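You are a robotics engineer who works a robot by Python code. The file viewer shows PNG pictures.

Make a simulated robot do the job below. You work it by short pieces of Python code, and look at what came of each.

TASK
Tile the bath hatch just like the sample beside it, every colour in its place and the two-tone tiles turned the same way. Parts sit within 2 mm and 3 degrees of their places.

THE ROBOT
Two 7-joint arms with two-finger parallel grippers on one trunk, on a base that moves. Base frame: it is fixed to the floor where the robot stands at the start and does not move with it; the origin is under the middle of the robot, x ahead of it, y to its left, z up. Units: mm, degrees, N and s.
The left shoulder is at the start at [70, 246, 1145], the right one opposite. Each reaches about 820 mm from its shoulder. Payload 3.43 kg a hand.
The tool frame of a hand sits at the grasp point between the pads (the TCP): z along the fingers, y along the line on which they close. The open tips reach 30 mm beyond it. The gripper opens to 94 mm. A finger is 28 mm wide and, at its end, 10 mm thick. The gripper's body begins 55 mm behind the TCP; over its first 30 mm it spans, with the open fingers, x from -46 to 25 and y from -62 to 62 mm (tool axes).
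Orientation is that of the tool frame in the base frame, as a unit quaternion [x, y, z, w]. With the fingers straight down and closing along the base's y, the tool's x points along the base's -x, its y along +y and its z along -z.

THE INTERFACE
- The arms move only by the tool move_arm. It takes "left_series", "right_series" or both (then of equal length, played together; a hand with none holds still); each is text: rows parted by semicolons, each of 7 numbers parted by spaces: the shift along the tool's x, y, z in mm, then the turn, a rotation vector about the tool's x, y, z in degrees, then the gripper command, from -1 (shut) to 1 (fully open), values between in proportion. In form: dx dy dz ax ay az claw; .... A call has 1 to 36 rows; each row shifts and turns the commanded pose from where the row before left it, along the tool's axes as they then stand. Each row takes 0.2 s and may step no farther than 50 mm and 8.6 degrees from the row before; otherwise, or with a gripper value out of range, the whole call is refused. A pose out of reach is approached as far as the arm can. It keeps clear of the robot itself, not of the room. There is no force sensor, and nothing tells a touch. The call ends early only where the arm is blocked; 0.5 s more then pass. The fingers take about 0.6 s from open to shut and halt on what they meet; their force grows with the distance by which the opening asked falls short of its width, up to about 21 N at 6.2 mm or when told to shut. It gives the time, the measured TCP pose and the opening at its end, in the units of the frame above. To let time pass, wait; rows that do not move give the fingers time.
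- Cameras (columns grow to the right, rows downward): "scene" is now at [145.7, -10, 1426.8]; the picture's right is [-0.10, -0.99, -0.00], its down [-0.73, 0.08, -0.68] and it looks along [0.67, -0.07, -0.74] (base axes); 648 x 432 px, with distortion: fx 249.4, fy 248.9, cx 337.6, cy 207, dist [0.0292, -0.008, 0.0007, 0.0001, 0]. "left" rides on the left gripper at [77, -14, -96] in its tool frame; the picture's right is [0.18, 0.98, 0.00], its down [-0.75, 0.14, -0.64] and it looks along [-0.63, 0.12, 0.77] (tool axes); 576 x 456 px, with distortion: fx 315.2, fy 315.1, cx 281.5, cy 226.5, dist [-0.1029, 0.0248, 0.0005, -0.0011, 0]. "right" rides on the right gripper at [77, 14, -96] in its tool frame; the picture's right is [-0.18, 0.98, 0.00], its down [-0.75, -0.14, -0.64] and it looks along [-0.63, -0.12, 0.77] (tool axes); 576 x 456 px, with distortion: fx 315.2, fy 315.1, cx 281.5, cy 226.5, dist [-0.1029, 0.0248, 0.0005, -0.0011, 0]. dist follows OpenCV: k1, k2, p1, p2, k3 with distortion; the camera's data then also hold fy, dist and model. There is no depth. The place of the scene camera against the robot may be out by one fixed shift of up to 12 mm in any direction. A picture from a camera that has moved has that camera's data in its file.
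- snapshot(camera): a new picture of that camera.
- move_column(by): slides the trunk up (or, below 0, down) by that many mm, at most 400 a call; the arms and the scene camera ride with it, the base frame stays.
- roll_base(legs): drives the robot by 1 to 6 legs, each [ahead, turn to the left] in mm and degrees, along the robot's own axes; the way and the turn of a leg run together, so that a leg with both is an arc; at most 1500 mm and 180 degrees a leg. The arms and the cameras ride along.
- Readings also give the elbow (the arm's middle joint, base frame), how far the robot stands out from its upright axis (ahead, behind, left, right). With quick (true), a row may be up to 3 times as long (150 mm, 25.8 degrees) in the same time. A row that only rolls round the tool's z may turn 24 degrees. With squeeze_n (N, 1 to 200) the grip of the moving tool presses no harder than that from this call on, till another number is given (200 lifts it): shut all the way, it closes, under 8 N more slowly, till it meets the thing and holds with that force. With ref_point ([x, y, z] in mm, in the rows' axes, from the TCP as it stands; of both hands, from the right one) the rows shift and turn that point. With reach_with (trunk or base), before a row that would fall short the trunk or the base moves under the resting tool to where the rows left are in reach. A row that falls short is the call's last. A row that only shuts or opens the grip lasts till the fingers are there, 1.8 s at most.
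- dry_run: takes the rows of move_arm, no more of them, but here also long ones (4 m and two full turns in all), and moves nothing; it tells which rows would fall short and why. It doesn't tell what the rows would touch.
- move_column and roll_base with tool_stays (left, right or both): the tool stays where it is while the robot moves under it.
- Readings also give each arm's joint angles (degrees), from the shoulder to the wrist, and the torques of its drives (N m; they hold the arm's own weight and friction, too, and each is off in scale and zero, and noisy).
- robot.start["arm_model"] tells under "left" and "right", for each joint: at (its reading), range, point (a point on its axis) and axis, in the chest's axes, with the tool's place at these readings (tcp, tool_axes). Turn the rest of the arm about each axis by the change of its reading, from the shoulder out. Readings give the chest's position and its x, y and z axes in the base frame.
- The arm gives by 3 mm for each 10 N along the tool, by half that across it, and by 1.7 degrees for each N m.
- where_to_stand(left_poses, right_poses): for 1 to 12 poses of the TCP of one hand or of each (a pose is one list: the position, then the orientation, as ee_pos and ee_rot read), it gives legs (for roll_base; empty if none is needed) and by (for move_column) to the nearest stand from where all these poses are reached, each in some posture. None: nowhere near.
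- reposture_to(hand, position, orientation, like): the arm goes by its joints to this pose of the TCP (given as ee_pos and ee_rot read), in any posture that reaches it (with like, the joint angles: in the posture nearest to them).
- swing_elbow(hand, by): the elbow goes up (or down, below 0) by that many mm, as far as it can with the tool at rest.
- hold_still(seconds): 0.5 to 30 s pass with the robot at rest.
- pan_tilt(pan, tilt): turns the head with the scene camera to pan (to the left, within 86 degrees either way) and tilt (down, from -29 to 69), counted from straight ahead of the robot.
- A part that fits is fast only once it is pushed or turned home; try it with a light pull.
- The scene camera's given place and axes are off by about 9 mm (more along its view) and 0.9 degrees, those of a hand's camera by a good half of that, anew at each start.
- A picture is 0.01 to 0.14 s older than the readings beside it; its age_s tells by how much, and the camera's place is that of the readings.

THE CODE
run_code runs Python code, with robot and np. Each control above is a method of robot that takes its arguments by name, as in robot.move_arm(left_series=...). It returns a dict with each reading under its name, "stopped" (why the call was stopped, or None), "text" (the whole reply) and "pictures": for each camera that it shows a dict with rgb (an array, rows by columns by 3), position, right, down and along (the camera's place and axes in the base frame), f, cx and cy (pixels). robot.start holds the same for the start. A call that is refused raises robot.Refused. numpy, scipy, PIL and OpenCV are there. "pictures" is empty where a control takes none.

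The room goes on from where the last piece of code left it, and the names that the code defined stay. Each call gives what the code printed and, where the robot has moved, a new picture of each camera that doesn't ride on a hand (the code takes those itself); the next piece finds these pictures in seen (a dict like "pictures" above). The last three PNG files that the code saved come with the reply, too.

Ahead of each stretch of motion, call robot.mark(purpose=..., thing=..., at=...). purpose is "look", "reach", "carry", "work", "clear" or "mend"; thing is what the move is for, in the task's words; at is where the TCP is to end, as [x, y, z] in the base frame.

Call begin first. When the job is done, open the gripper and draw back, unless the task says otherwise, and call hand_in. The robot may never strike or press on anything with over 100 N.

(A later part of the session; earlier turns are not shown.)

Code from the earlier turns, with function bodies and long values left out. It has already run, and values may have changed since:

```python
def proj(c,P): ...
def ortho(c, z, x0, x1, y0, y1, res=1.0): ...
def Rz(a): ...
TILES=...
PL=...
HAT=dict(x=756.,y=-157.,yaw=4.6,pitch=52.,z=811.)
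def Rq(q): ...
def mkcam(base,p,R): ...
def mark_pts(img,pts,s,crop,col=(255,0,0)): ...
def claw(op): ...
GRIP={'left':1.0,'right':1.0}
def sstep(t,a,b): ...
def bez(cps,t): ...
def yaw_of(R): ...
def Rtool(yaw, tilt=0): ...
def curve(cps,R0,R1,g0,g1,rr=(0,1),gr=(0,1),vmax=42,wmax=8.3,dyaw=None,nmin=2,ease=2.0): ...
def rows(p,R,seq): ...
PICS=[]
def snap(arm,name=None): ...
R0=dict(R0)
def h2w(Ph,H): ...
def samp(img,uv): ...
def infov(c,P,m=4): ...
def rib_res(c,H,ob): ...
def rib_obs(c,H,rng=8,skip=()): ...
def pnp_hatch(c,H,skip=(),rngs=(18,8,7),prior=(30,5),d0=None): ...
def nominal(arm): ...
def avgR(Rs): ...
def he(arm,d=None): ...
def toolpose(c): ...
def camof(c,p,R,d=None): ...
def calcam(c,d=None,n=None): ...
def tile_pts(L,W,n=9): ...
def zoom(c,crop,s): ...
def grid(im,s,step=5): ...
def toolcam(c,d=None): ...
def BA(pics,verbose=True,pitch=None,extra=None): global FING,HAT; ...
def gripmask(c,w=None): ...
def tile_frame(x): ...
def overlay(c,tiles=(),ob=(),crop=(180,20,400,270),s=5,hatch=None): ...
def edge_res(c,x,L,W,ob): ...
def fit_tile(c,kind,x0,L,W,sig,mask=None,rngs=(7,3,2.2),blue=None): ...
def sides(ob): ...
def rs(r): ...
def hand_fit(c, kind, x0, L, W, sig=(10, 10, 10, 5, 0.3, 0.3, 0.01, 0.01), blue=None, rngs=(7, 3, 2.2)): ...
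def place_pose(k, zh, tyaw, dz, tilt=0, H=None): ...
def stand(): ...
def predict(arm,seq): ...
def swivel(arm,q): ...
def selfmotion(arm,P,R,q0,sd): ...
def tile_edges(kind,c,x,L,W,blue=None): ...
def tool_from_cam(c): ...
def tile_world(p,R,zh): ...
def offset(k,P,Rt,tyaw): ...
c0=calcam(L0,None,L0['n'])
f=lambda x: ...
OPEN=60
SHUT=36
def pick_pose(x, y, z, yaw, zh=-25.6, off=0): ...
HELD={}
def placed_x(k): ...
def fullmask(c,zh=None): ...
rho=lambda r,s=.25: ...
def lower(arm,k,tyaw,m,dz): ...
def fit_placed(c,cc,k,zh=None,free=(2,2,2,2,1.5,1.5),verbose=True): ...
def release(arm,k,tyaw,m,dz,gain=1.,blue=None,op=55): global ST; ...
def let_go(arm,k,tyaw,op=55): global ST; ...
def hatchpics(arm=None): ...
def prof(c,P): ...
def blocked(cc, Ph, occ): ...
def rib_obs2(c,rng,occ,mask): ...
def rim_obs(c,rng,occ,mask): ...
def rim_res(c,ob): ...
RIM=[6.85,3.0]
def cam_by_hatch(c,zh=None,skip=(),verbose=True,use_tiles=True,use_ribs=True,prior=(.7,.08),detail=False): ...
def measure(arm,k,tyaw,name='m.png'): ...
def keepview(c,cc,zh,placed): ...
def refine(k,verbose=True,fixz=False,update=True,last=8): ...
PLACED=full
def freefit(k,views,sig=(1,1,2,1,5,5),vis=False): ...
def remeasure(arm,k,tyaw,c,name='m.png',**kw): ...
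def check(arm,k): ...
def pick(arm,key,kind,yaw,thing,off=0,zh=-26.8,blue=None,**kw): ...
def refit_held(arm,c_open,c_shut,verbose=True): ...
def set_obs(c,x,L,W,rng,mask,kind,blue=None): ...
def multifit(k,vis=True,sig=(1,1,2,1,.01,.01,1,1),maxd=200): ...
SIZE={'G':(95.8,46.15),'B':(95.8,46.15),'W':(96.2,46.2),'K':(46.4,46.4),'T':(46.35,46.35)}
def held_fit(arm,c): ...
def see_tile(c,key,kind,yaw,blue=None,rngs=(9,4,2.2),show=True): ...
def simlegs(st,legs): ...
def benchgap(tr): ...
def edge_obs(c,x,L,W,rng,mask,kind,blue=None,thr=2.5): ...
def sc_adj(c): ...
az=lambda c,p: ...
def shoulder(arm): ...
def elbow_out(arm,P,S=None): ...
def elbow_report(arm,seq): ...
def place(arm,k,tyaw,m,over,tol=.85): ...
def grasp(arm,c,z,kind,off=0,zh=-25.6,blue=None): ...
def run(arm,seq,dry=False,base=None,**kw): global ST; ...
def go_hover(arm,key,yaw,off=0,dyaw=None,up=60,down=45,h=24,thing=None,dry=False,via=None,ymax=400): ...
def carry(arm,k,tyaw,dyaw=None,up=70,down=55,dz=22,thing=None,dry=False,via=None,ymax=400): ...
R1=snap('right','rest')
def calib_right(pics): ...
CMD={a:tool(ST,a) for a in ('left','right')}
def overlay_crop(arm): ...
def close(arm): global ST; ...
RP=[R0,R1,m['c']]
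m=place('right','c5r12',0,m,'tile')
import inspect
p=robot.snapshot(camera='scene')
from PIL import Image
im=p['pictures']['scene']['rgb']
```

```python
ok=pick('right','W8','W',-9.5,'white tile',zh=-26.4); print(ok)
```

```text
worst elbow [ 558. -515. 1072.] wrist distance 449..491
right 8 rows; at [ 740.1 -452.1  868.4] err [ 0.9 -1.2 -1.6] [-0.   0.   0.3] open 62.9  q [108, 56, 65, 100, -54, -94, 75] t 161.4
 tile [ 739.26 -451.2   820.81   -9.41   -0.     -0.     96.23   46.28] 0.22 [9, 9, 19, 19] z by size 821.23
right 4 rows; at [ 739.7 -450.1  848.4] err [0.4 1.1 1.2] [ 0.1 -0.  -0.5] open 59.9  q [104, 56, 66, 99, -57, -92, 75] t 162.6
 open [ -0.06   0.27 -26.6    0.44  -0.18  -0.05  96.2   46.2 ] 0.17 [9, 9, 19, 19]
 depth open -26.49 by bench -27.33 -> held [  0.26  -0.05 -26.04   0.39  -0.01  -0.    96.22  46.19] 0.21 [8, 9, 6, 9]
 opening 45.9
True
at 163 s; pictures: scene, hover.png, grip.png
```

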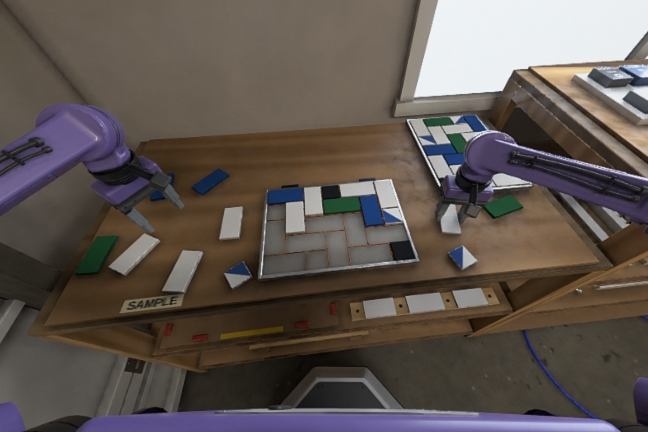

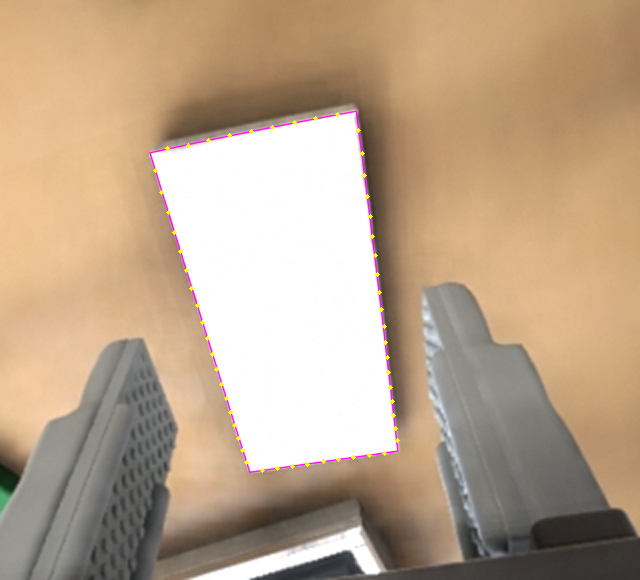

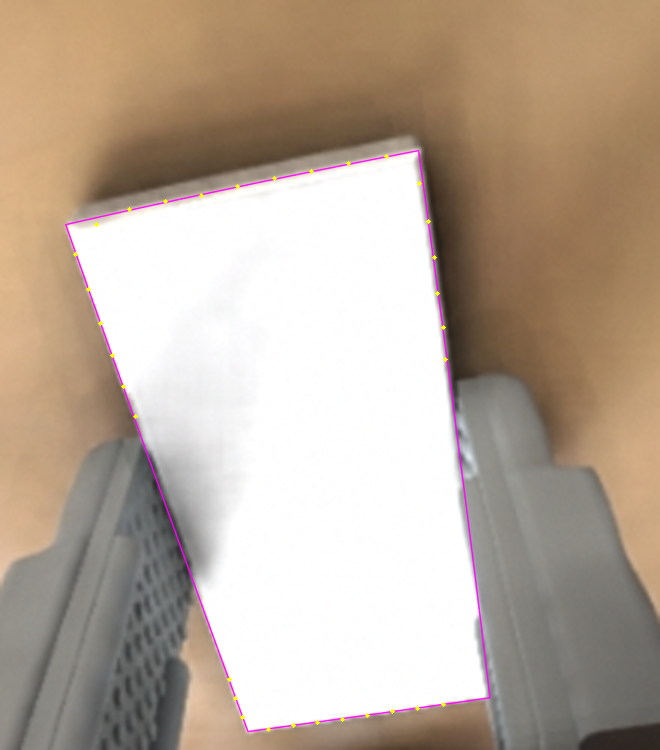

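```python
m=carry('right','r3c56',90,thing='white tile')
```

```text
worst elbow [ 526. -571. 1072.] wrist distance 414..449
right 16 rows; at [ 692.2 -278.7  871.1] err [ 0.4 -0.1 -2.1] [-0.  -0.  -0.2] open 45.9  q [94, 40, 82, 108, -57, -102, 4] t 167.0
 in hand moved [-1.68  0.18  0.01 -0.01] 0.28 [8, 9, 6, 9] SLIP?
 hatch fit [ 0.57  0.75  0.64  0.   -0.08  0.09] ribs 0 rim 18/1.00 tiles 47/0.22
 OFFSET [ 0.62  0.44 21.23 -0.33] lean [-0.07 -0.08] tips 17.28
at 167 s; pictures: scene, m.png
```

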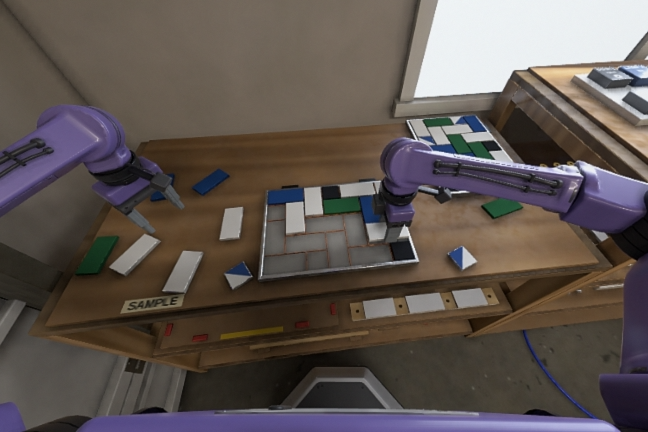

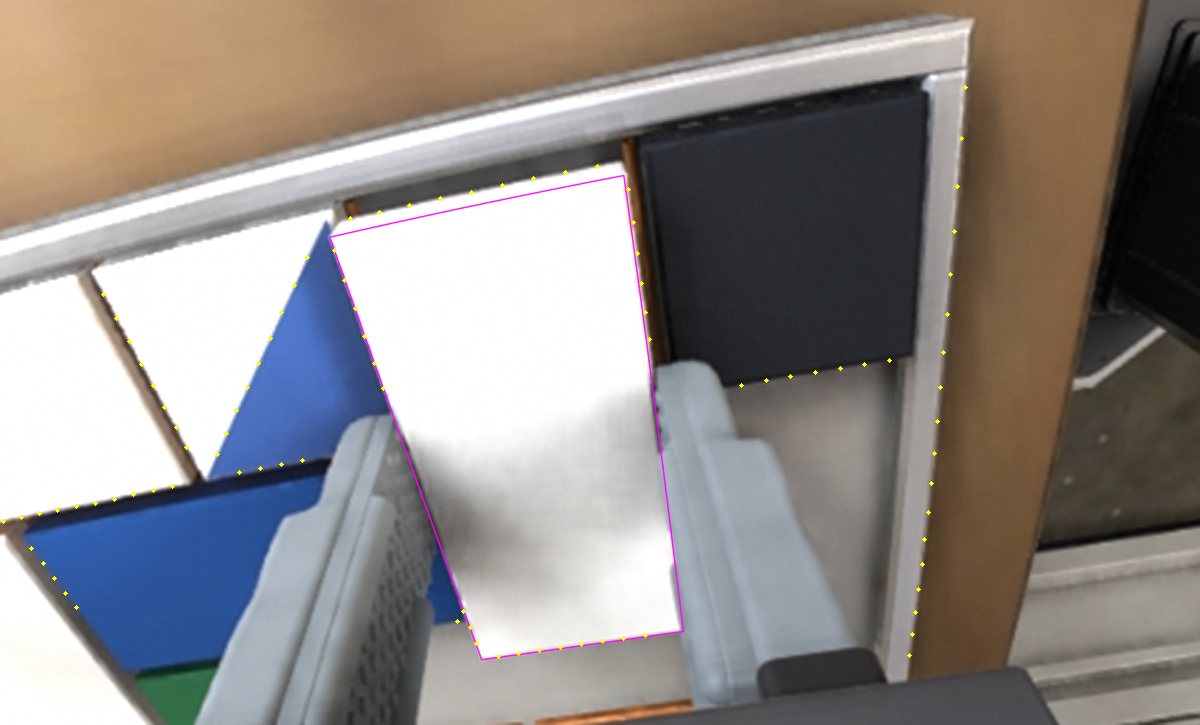

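```python
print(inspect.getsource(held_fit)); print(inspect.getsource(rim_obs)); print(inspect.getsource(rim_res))
print(HELD['right']['z'], m['z'])
c=m['c']
cc=cam_by_hatch(c,m['z'],detail=True)
ro=rim_obs(cc,2.3,set(PLACED),fullmask(c,m['z'])); print(np.round(rim_res(cc,ro),2))
c0=calcam(c); p0,R0=tool_from_cam(c0); print('kin only',offset('r3c56',*tile_world(p0,R0,m['z']),90))
```

```text
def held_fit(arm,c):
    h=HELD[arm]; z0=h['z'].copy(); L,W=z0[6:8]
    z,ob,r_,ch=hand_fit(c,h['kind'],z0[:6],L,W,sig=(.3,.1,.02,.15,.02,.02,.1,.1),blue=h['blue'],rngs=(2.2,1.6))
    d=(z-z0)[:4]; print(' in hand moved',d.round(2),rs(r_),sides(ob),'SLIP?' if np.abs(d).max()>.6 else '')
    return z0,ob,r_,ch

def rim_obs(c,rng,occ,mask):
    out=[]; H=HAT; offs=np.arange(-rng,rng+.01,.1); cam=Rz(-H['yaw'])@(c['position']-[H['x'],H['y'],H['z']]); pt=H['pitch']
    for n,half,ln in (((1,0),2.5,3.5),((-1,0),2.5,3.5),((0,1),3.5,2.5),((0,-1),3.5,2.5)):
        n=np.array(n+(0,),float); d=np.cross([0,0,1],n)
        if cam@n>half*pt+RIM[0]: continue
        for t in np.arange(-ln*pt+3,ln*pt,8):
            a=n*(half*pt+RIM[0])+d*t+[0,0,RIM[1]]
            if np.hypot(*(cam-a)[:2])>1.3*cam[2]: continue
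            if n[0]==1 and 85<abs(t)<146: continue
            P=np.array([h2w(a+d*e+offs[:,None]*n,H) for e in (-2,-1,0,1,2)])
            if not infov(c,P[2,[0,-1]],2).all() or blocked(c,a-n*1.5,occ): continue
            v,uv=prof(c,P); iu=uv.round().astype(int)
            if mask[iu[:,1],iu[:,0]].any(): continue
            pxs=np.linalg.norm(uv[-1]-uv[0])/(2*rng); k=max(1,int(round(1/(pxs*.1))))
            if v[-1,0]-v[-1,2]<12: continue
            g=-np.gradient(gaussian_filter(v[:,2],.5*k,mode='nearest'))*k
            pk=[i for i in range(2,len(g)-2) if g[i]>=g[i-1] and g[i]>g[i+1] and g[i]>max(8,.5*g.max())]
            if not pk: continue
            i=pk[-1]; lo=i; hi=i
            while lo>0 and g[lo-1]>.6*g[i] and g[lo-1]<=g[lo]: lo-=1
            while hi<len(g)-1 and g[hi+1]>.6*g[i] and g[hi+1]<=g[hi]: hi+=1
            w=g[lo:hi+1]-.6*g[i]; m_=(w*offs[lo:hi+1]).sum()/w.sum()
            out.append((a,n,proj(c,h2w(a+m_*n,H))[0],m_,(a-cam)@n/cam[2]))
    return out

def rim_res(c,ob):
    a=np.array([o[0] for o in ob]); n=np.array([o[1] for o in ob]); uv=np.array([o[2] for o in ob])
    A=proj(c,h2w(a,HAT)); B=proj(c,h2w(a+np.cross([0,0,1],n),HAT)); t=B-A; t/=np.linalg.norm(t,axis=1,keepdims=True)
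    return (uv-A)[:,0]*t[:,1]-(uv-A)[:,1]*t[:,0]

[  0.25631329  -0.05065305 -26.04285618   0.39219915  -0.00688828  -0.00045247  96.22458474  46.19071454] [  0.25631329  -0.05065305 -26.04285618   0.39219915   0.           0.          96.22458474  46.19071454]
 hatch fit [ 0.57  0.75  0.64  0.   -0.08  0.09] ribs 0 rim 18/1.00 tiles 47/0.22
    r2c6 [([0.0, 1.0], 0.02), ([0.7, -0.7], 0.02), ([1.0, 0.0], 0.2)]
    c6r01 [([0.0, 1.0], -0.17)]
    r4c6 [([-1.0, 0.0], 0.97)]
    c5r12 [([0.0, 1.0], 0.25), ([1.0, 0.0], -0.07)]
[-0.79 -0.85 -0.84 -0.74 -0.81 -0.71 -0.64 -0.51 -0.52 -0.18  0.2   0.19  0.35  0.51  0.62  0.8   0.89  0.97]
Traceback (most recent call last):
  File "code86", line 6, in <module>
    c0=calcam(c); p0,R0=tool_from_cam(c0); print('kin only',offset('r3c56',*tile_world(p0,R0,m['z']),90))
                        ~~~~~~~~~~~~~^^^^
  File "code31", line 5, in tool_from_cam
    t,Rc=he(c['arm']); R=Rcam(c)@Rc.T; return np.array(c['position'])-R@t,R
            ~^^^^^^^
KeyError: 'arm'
at 167 s; pictures: none, as the robot has not moved
```

```python
c0=calcam(c); c0['arm']='right'; p0,R0=tool_from_cam(c0); print('kin only',offset('r3c56',*tile_world(p0,R0,m['z']),90))
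for pr in [(.7,.08),(1.,.2),(1.5,.5)]:
    cc=cam_by_hatch(c,m['z'],prior=pr,detail=True)
    ro=rim_obs(cc,2.3,set(PLACED),fullmask(c,m['z'])); print(np.round(rim_res(cc,ro),2))
    p,R=tool_from_cam(cc); print(pr,offset('r3c56',*tile_world(p,R,m['z']),90))
def drawhatch(cc,name,box=(0,0,576,330),s=2.2,extra=()):
    from PIL import ImageDraw
    im=Image.fromarray(cc['rgb']).crop(box); im=im.resize((int(im.width*s),int(im.height*s)),Image.LANCZOS); d=ImageDraw.Draw(im)
    def line(P,col):
        P=np.array(P); Q=np.concatenate([np.linspace(P[i],P[i+1],25) for i in range(len(P)-1)])
        ok=infov(cc,Q,-40); uv=(proj(cc,Q)+.5-box[:2])*s
        for i in range(len(Q)-1):
            if ok[i] and ok[i+1]: d.line([tuple(uv[i]),tuple(uv[i+1])],fill=col)
    pt=HAT['pitch']
    a,b=2.5*pt+RIM[0],3.5*pt+RIM[0]
    line(h2w(np.array([[a,b,RIM[1]],[a,-b,RIM[1]],[-a,-b,RIM[1]],[-a,b,RIM[1]],[a,b,RIM[1]]]),HAT),(255,0,0))
    for k,t in PLACED.items():
        p,R=tile_frame(placed_x(k)); L,W=SIZE[t['kind']]
        line([p+R@[sx*L/2,sy*W/2,0] for sx,sy in ((1,1),(1,-1),(-1,-1),(-1,1),(1,1))],(255,0,255))
    im.save(name)
cc=cam_by_hatch(c,m['z'],prior=(1,.2)); drawhatch(cc,'h.png')
```

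```text
kin only [-0.19 -0.21 20.6  -0.21]
 hatch fit [ 0.57  0.75  0.64  0.   -0.08  0.09] ribs 0 rim 18/1.00 tiles 47/0.22
    r2c6 [([0.0, 1.0], 0.02), ([0.7, -0.7], 0.02), ([1.0, 0.0], 0.2)]
    c6r01 [([0.0, 1.0], -0.17)]
    r4c6 [([-1.0, 0.0], 0.97)]
    c5r12 [([0.0, 1.0], 0.25), ([1.0, 0.0], -0.07)]
[-0.79 -0.85 -0.84 -0.74 -0.81 -0.71 -0.64 -0.51 -0.52 -0.18  0.2   0.19  0.35  0.51  0.62  0.8   0.89  0.97]
(0.7, 0.08) [ 0.62  0.44 21.23 -0.33]
 hatch fit [ 0.24  1.11  0.84  0.06 -0.24  0.25] ribs 0 rim 18/0.55 tiles 47/0.17
    r2c6 [([0.0, 1.0], -0.02), ([0.7, -0.7], 0.09), ([1.0, 0.0], 0.16)]
    c6r01 [([0.0, 1.0], 0.08)]
    r4c6 [([-1.0, 0.0], 0.12)]
    c5r12 [([0.0, 1.0], 0.1), ([1.0, 0.0], -0.34)]
[-0.26 -0.36 -0.37 -0.38 -0.45 -0.39 -0.39 -0.3  -0.37 -0.12  0.2   0.17  0.29  0.36  0.36  0.44  0.44  0.41]
(1.0, 0.2) [ 0.64  0.63 21.36 -0.55]
 hatch fit [-0.04  1.52  1.07  0.21 -0.35  0.25] ribs 0 rim 18/0.28 tiles 48/0.16
    r2c6 [([0.0, 1.0], -0.01), ([0.7, -0.7], 0.13), ([1.0, 0.0], 0.1)]
    c6r01 [([0.0, 1.0], 0.17)]
    r4c6 [([-1.0, 0.0], -0.03)]
    c5r12 [([0.0, 1.0], 0.08), ([1.0, 0.0], -0.41)]
[ 0.02 -0.11 -0.14 -0.16 -0.27 -0.23 -0.26 -0.2  -0.3  -0.09  0.2   0.14  0.21  0.22  0.18  0.23  0.17  0.06]
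(1.5, 0.5) [ 0.59  0.68 21.39 -0.62]
 hatch fit [ 0.24  1.11  0.84  0.06 -0.24  0.25] ribs 0 rim 18/0.55 tiles 47/0.17
at 167 s; pictures: h.png
```

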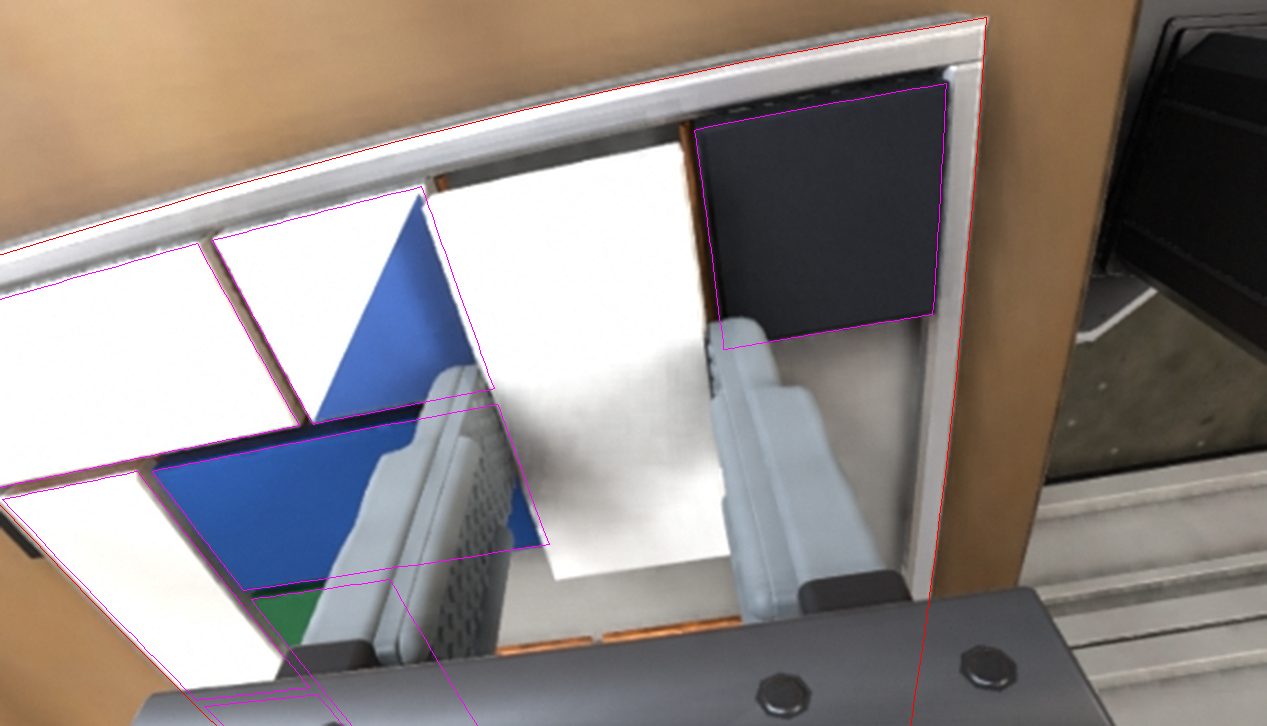

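```python
def setprior(pr):
    d=list(cam_by_hatch.__defaults__); d[5]=pr; cam_by_hatch.__defaults__=tuple(d)
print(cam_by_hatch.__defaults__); setprior((1.,.18)); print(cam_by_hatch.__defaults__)
m=remeasure('right','r3c56',90,m['c'])
m=place('right','r3c56',90,m,'tile')
```

```text
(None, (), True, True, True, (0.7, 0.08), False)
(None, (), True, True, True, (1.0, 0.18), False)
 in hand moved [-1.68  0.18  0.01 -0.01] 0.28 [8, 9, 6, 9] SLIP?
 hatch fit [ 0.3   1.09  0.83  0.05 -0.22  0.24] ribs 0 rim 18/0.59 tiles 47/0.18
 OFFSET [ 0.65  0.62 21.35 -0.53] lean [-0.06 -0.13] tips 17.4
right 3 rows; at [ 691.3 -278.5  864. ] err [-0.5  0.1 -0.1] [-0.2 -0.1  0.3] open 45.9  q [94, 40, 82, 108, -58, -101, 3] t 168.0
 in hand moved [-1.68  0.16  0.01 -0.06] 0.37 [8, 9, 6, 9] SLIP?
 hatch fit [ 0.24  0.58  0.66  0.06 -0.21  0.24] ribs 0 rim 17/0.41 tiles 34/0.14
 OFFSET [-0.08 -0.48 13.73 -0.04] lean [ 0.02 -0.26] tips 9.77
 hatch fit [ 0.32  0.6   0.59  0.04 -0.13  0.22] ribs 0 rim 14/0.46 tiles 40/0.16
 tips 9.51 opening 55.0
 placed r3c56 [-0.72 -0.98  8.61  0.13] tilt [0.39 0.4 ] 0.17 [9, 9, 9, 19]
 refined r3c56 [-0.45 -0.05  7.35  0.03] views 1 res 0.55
at 169 s; pictures: scene, m.png, m2.png, rel.png
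```

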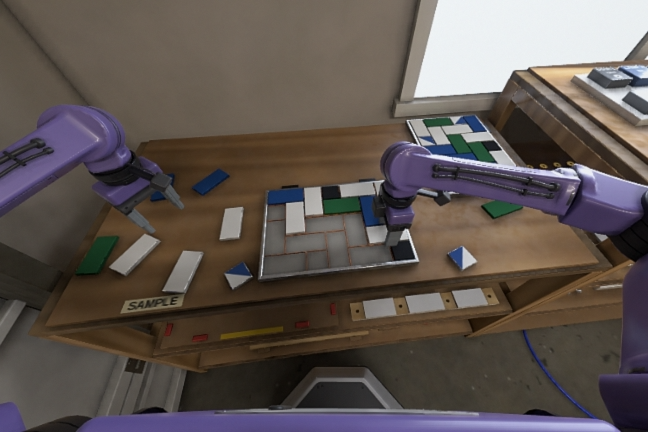

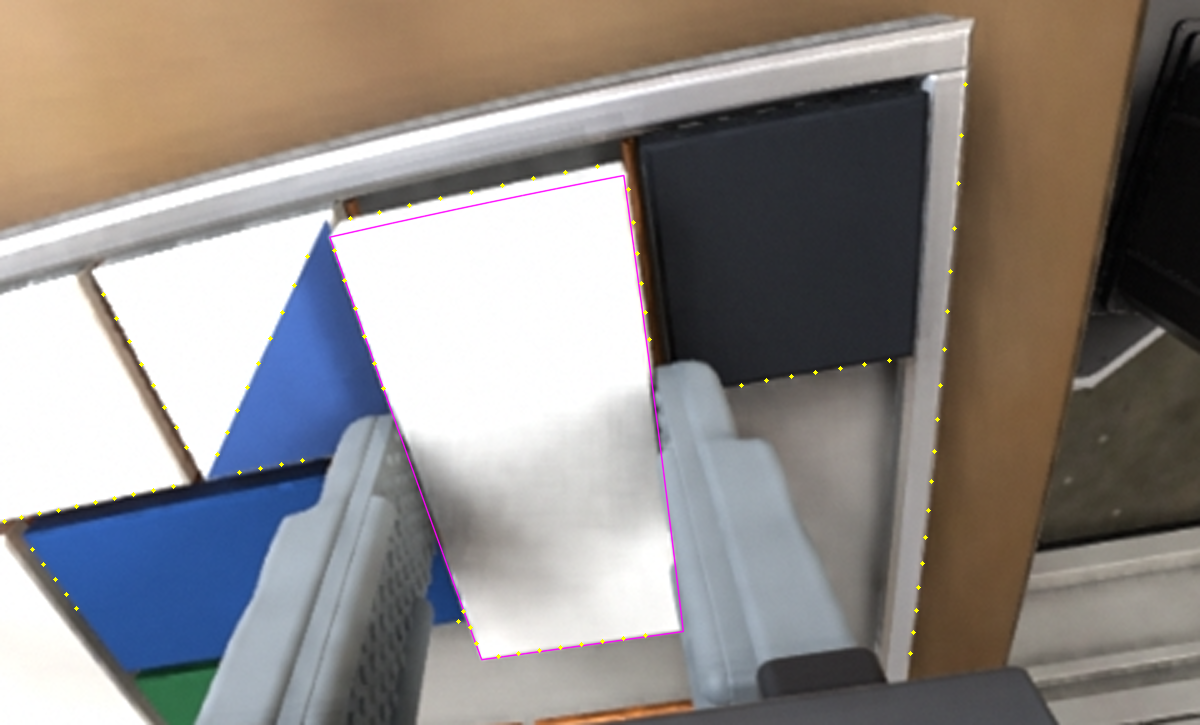

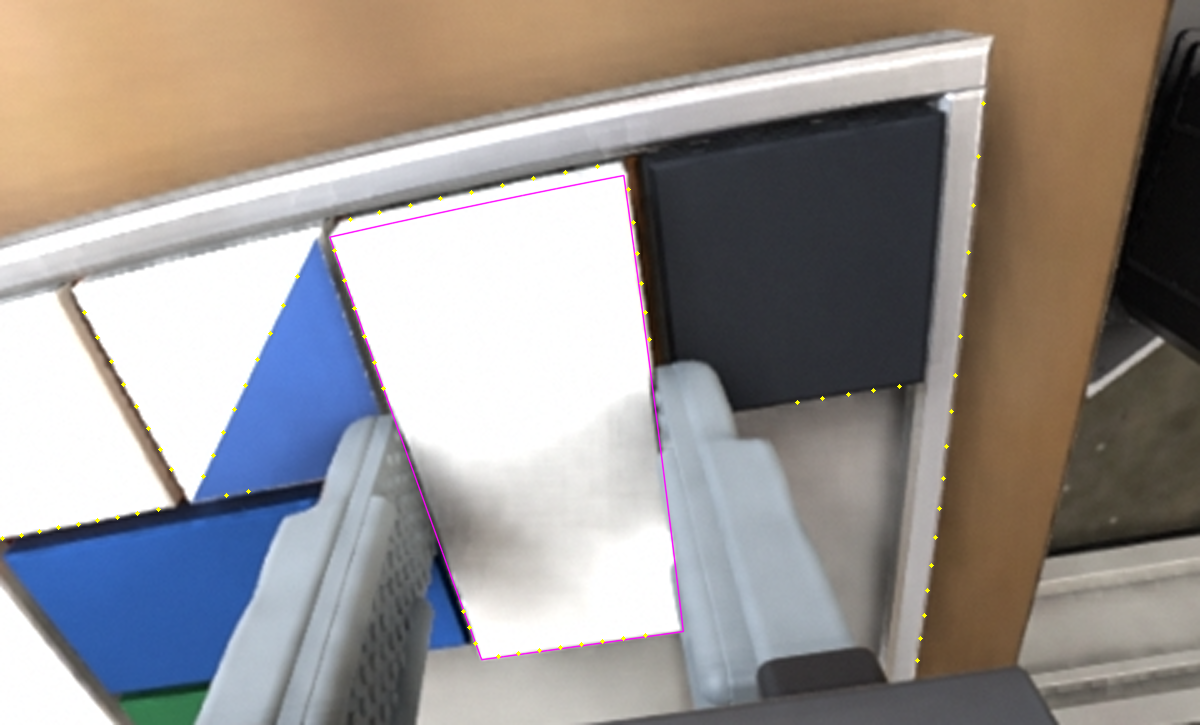

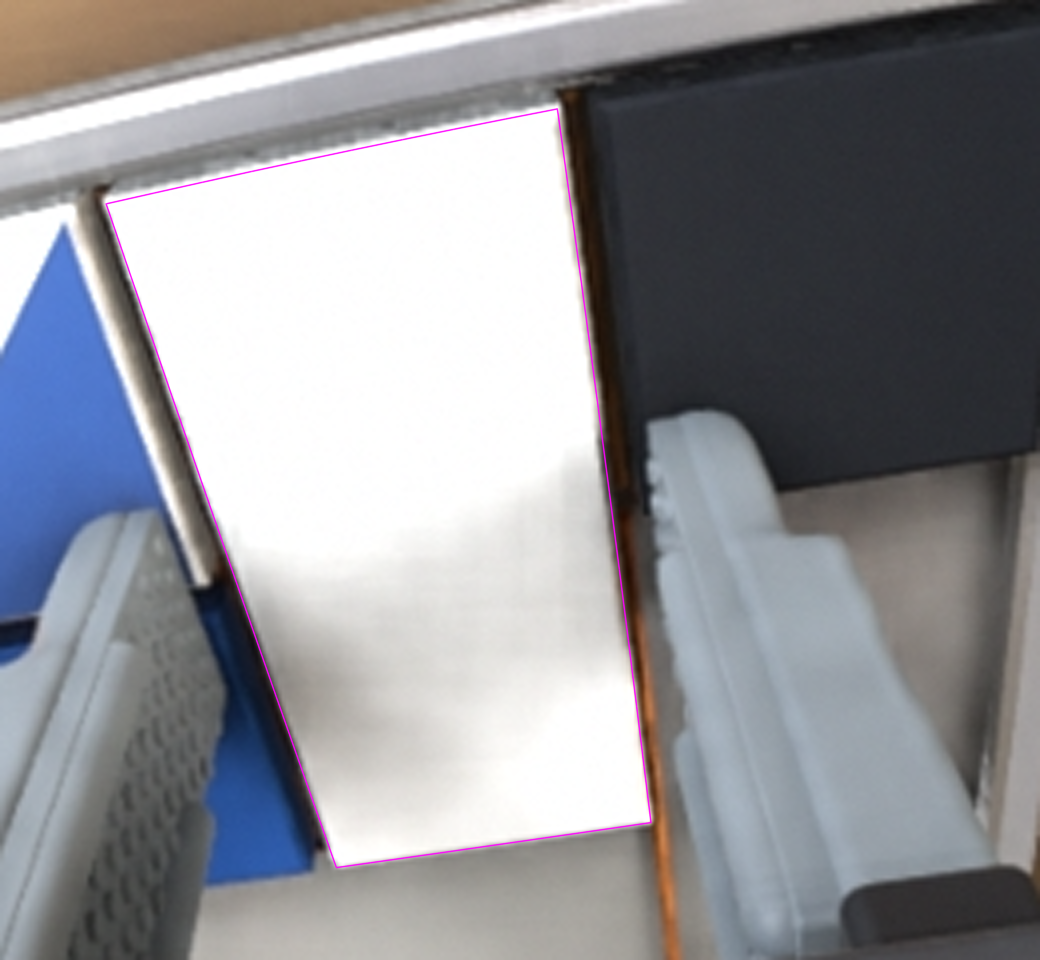

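```python
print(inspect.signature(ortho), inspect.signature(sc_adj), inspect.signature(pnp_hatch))
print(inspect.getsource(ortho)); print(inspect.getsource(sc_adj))
go_hover('right','G3',109.6,dry=True)
```

```text
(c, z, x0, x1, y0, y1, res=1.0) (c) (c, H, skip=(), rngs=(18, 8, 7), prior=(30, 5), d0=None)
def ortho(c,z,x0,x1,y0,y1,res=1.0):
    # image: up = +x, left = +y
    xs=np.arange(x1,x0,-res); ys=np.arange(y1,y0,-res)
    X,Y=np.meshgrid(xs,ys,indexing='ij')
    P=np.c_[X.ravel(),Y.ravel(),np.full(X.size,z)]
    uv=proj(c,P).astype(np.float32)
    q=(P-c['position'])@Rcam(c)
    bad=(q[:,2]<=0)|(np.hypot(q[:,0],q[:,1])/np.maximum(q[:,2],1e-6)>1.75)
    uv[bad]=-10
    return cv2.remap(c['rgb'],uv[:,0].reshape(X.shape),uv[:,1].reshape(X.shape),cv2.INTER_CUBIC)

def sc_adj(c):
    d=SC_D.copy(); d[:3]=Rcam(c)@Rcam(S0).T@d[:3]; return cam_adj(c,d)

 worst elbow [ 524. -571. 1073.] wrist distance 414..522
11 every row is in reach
at 169 s; pictures: scene
```

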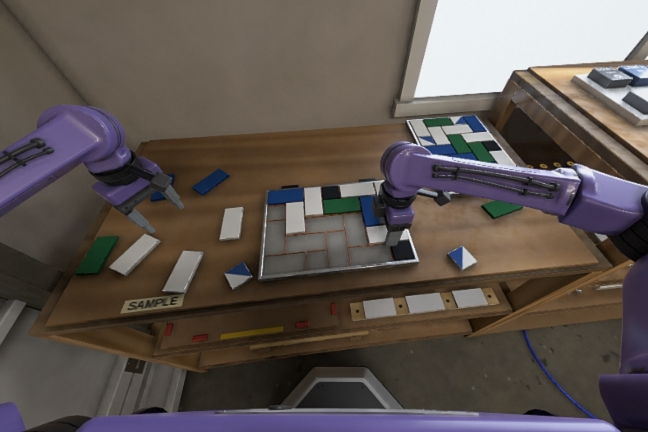

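```python
sc=sc_adj(dict(p_scene if 'p_scene' in globals() else robot.snapshot(camera='scene')['pictures']['scene']))
def topview(sc,name,x0=520,x1=1250,y0=-850,y1=480,res=1.0,marks=()):
    from PIL import ImageDraw
    im=Image.fromarray(ortho(sc,822,x0,x1,y0,y1,res)); d=ImageDraw.Draw(im)
    for k in marks:
        x,y,a=TILES[k]; L,W=SIZE[k[0]]
        P=[np.array([x,y,0])+Rz(a)@[sx*L/2,sy*W/2,0] for sx,sy in ((1,1),(1,-1),(-1,-1),(-1,1),(1,1))]
        d.line([((y1-q[1])/res,(x1-q[0])/res) for q in P],fill=(255,0,255)); d.text(((y1-y)/res,(x1-x)/res),k,fill=(255,0,0))
    for x in range(600,1250,100): d.text((2,(x1-x)/res),str(x),fill=(255,255,0))
    for y in range(-800,500,100): d.text(((y1-y)/res,2),str(y),fill=(255,255,0))
    im.save(name)
topview(sc,'top.png',marks=['G3','T3','B1','B2','W3','W4','W5','G1','T1'])
```

```text
at 169 s; pictures: top.png
```

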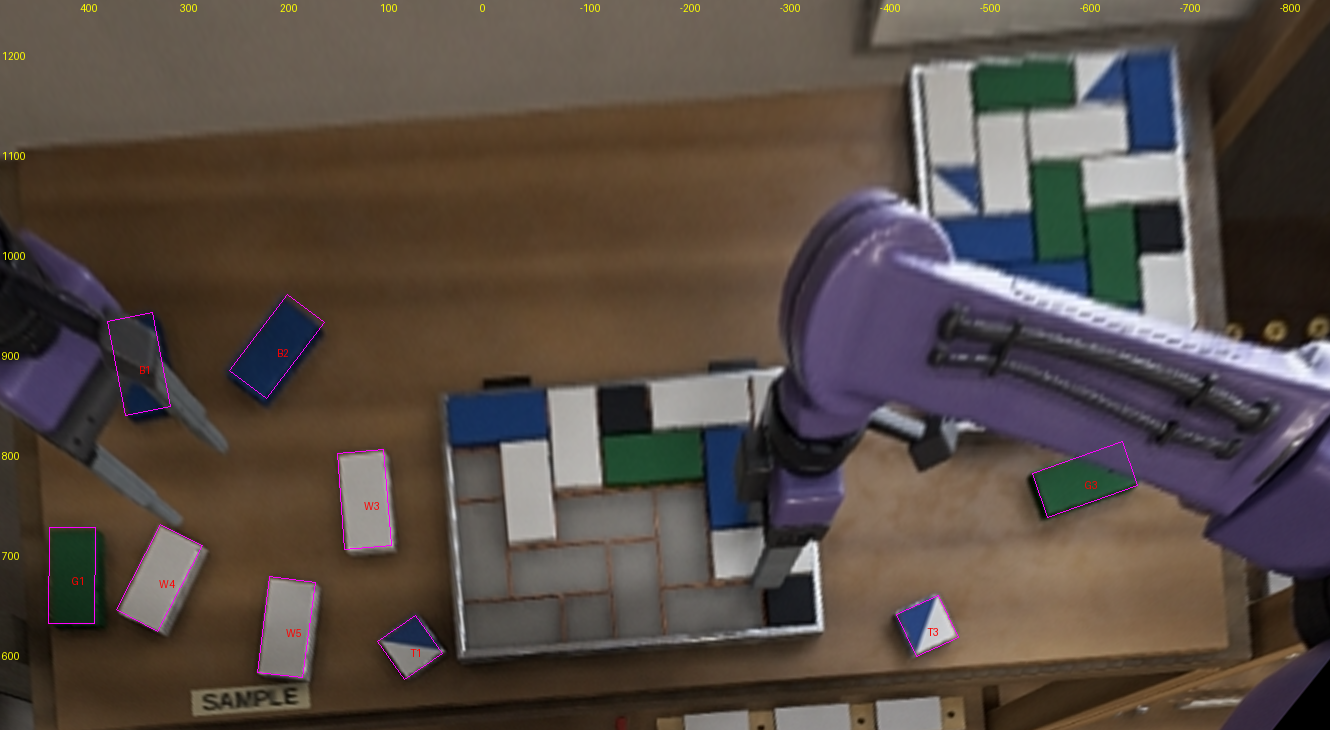

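```python
ok=pick('right','G3','G',109.6,'green tile',zh=-26.4); print(ok)
```

```text
worst elbow [ 524. -571. 1073.] wrist distance 414..522
right 11 rows; at [ 770.9 -604.4  871.9] err [0.4 0.6 1.9] [-0.1  0.1  0.1] open 63.8  q [89, 63, 89, 78, -56, -107, -63] t 171.3
 tile [ 771.81 -607.33  820.41  108.77    0.     -0.     95.78   46.19] 0.12 [9, 9, 19, 19] z by size 820.45
right 4 rows; at [ 772.8 -607.2  847.2] err [1.  0.1 0.4] [ 0.  -0.  -0.1] open 60.0  q [87, 63, 88, 77, -58, -102, -65] t 172.5
 open [ -0.24   0.4  -26.69   0.09  -0.33   0.03  95.8   46.15] 0.3 [9, 18, 19, 19]
 depth open -26.54 by bench -26.6 -> held [ -0.3    0.14 -25.67   0.05  -0.01  -0.    95.84  46.1 ] 0.34 [8, 18, 6, 9]
 opening 46.1
True
at 173 s; pictures: scene, hover.png, grip.png
```

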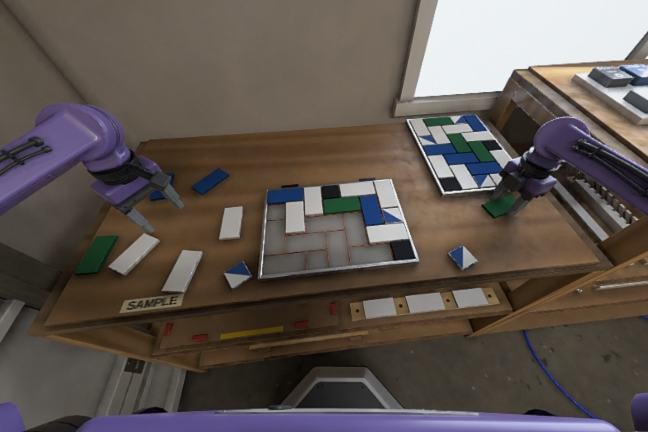

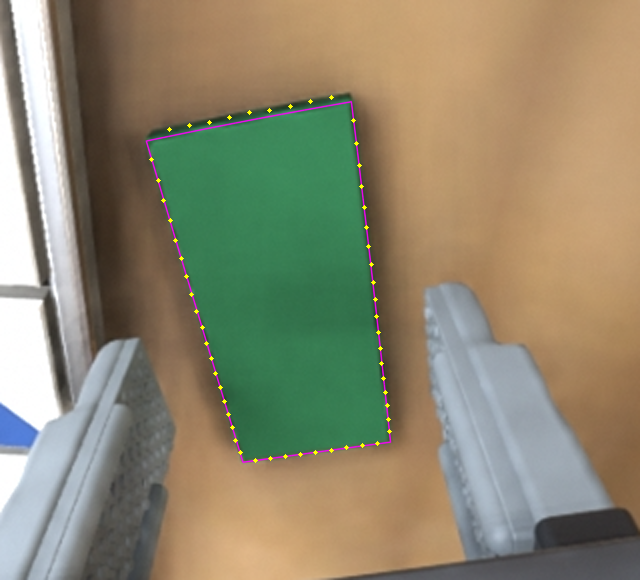

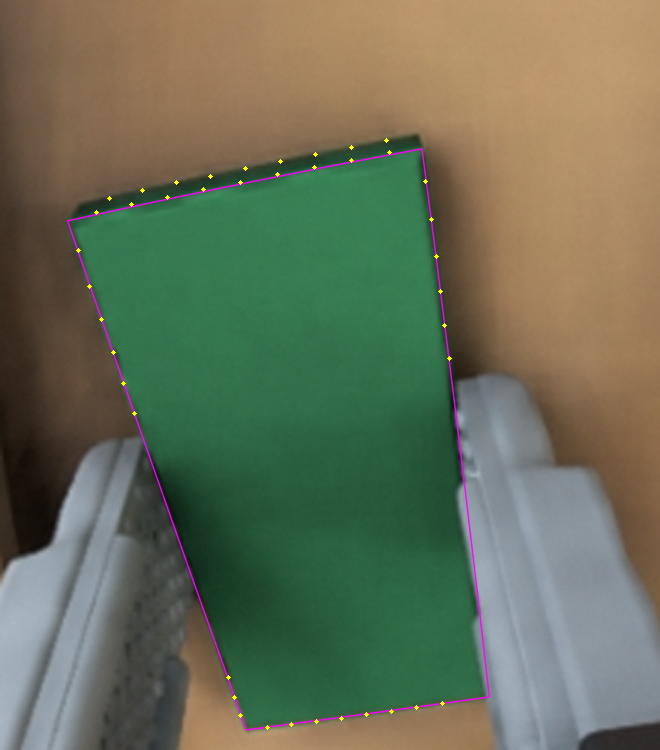

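```python
m=carry('right','r2c23',90,thing='green tile')
```

```text
worst elbow [ 583. -427. 1070.] wrist distance 459..524
right 15 rows; at [ 731.3 -126.5  873. ] err [ 0.2 -1.3  0.2] [ 0.1 -0.2  0. ] open 46.1  q [95, 9, 82, 81, -53, -101, 6] t 176.7
 in hand moved [-0.16  0.17  0.   -0.07] 0.63 [8, 18, 6, 3] 
 hatch fit [ 0.79  1.51 -0.08  0.08  0.01  0.19] ribs 40/0.07 rim 27/0.17 tiles 57/0.28
 OFFSET [ 0.63 -0.19 22.06 -0.12] lean [ 0.04 -0.05] tips 17.73
at 177 s; pictures: scene, m.png
```

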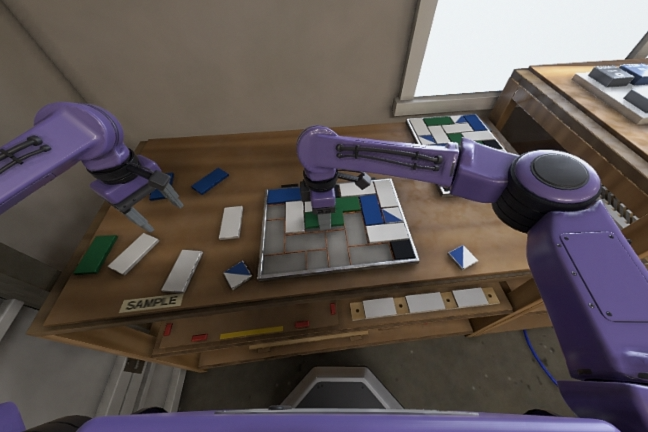

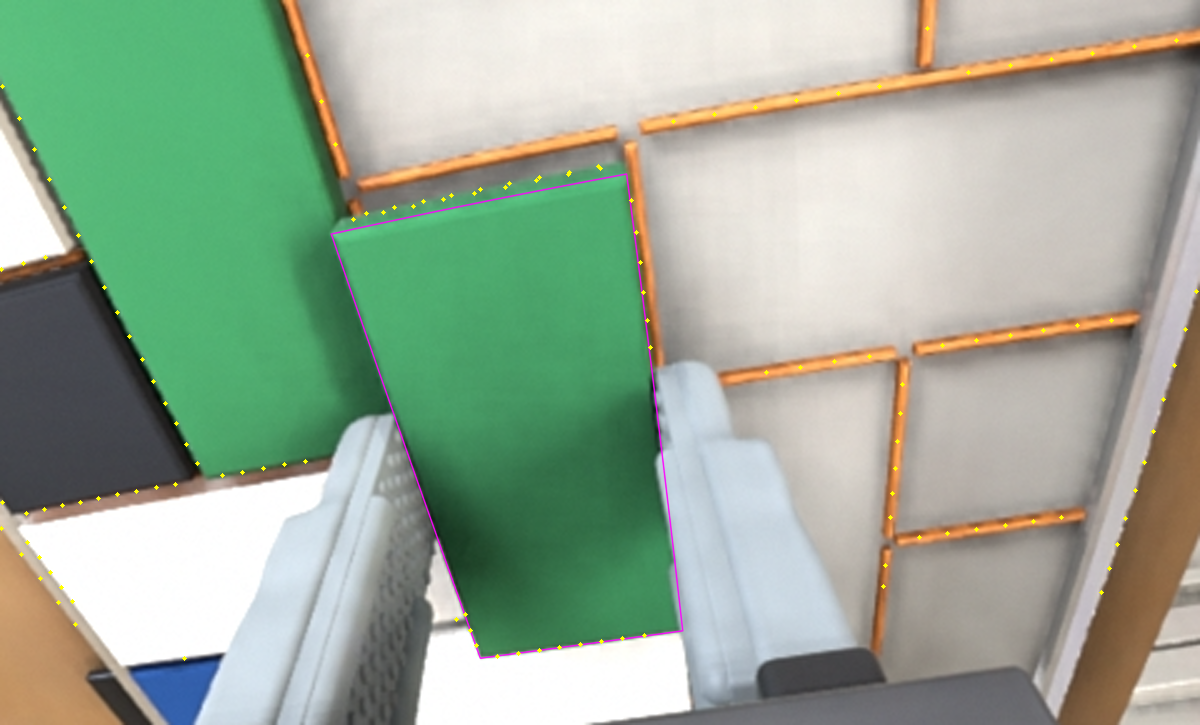

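```python
m=place('right','r2c23',90,m,'tile')
```

```text
right 3 rows; at [ 731.1 -124.6  864.3] err [-0.   0.6  0.2] [-0.1 -0.2  0.1] open 46.1  q [94, 9, 81, 81, -54, -100, 5] t 177.7
 in hand moved [-0.16  0.15  0.   -0.06] 0.36 [8, 18, 6, 9] 
 hatch fit [ 0.8  -0.04 -0.01  0.09  0.07  0.15] ribs 39/0.10 rim 19/0.21 tiles 45/0.15
 OFFSET [ 0.05  0.45 13.61 -0.02] lean [ 0.04 -0.14] tips 9.27
 hatch fit [1.22 0.51 0.15 0.09 0.06 0.17] ribs 47/0.13 rim 19/0.30 tiles 52/0.24
 tips 8.62 opening 55.1
 placed r2c23 [-0.41  0.02  8.25 -0.05] tilt [0.2  0.14] 0.12 [9, 9, 10, 19]
 refined r2c23 [-0.23  0.54  7.35 -0.05] views 1 res 0.38
at 178 s; pictures: scene, m2.png, rel.png
```

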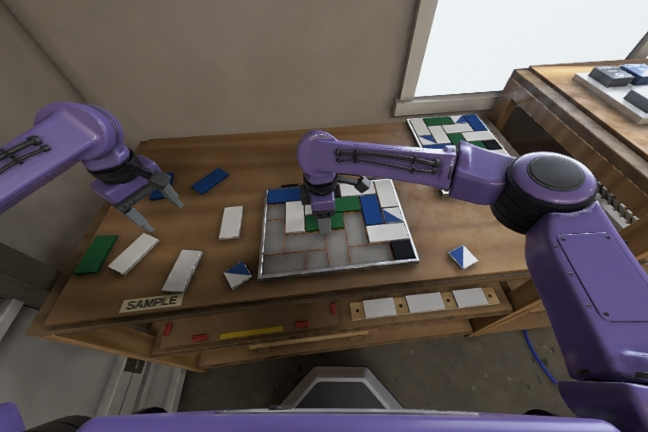

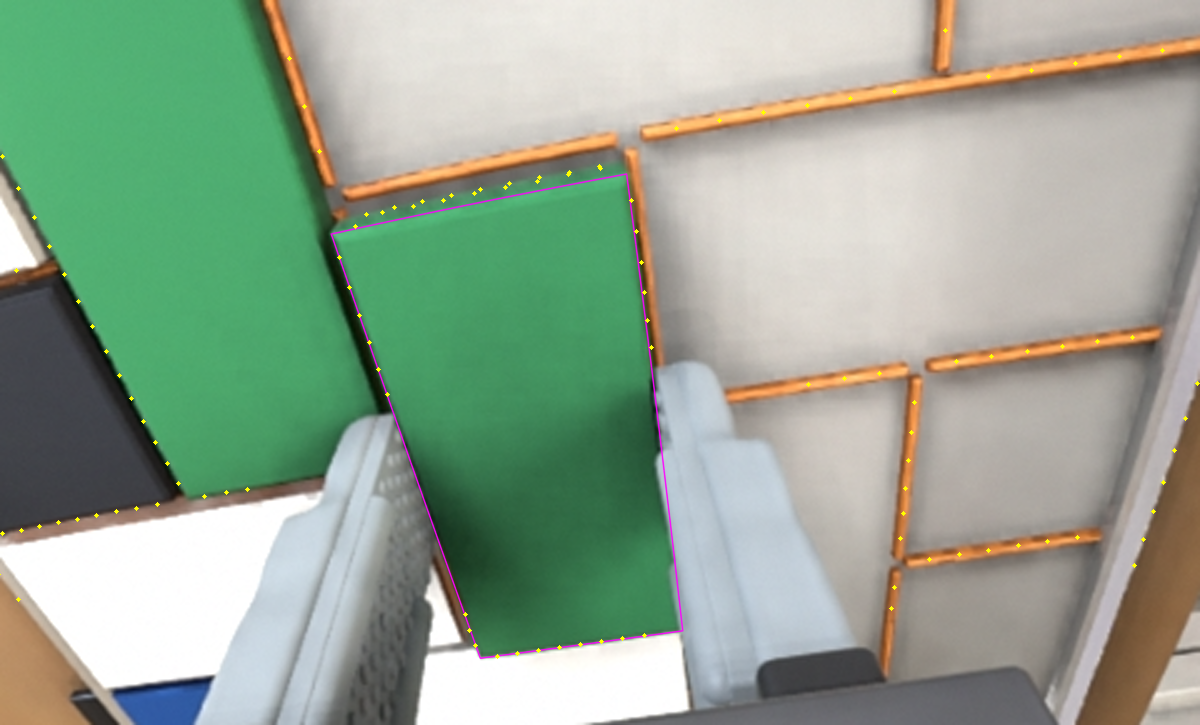

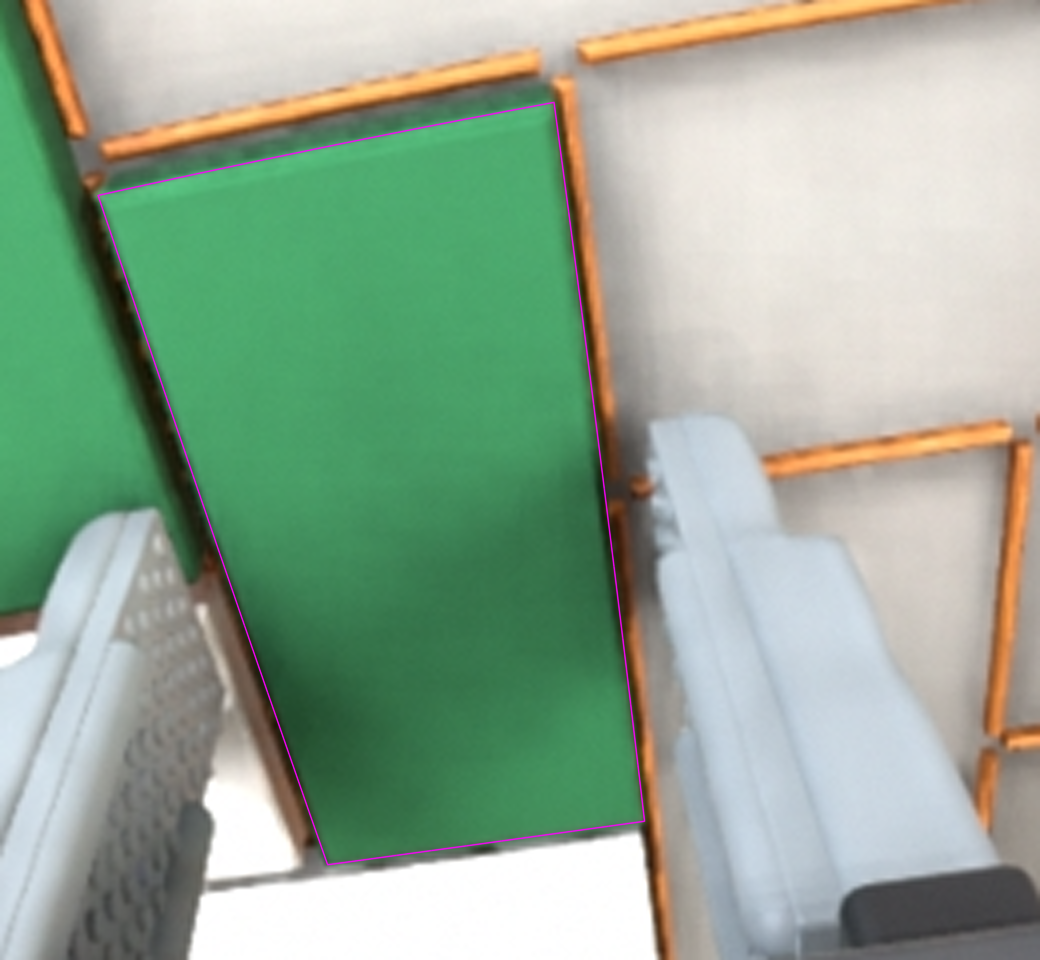

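```python
ok=pick('right','T3','T',114.9,'two-tone tile',zh=-26.5,blue=(1,-1)); print(ok)
```

```text
worst elbow [ 582. -427. 1070.] wrist distance 336..514
right 11 rows; at [ 622.8 -447.   870.8] err [-1.   0.4  0.8] [0.1 0.1 0. ] open 64.1  q [95, 77, 82, 127, -58, -105, -34] t 181.1
 tile [ 623.93 -446.43  820.49  114.95   -0.     -0.     46.35   46.38] 0.12 [8, 0, 8, 8] z by size 820.98
POOR FIT
False
at 181 s; pictures: scene, hover.png
```

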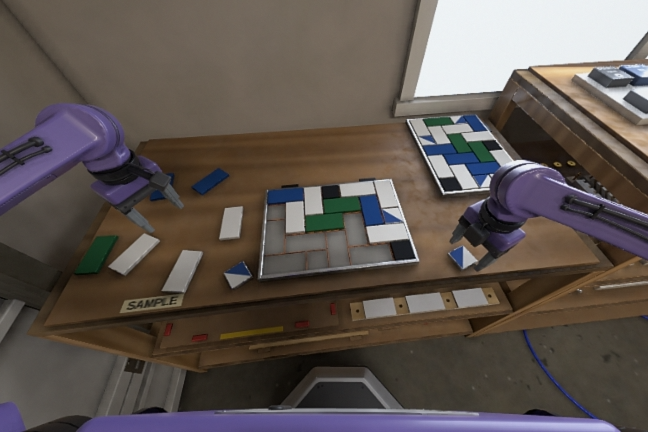

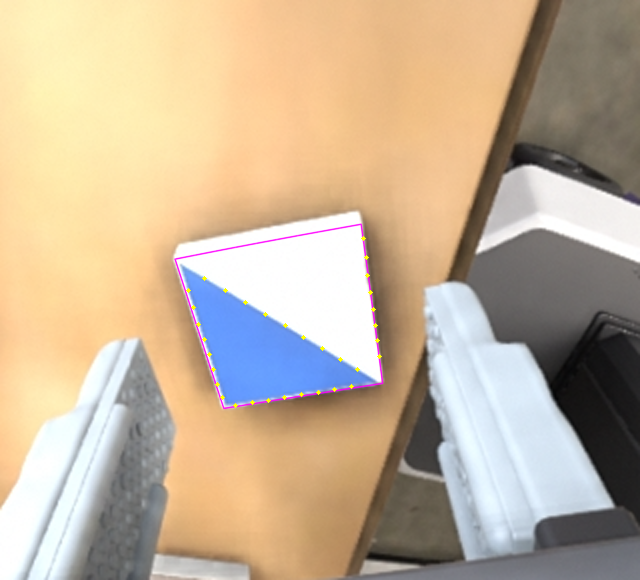

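```python
c=PICS[-1]; z,ob,r_=see_tile(c,'T3','T',114.9,blue=(1,-1),show=False)
ok=grasp('right',c,z,'T',zh=-26.5,blue=(1,-1))
if not ok:
    z1=HELD['right']['open']
    if abs(z1[0])<2 and abs(z1[1])<2.5 and -27.9<z1[2]<-24.5: ok=close('right')
print(ok)
```

```text
tile [ 623.93 -446.43  820.49  114.95   -0.     -0.     46.35   46.38] 0.12 [8, 0, 8, 8] z by size 820.98
right 4 rows; at [ 624.8 -446.8  846.1] err [ 0.9 -0.4 -0.9] [-0.1  0.1 -0. ] open 60.0  q [89, 76, 84, 126, -63, -102, -36] t 182.4
 open [ -7.1   -0.71 -16.76   0.1   -0.25  -0.05  46.35  46.35] 0.32 [8, 8, 8, 1]
NOT CLOSING
False
at 182 s; pictures: scene, grip.png
```

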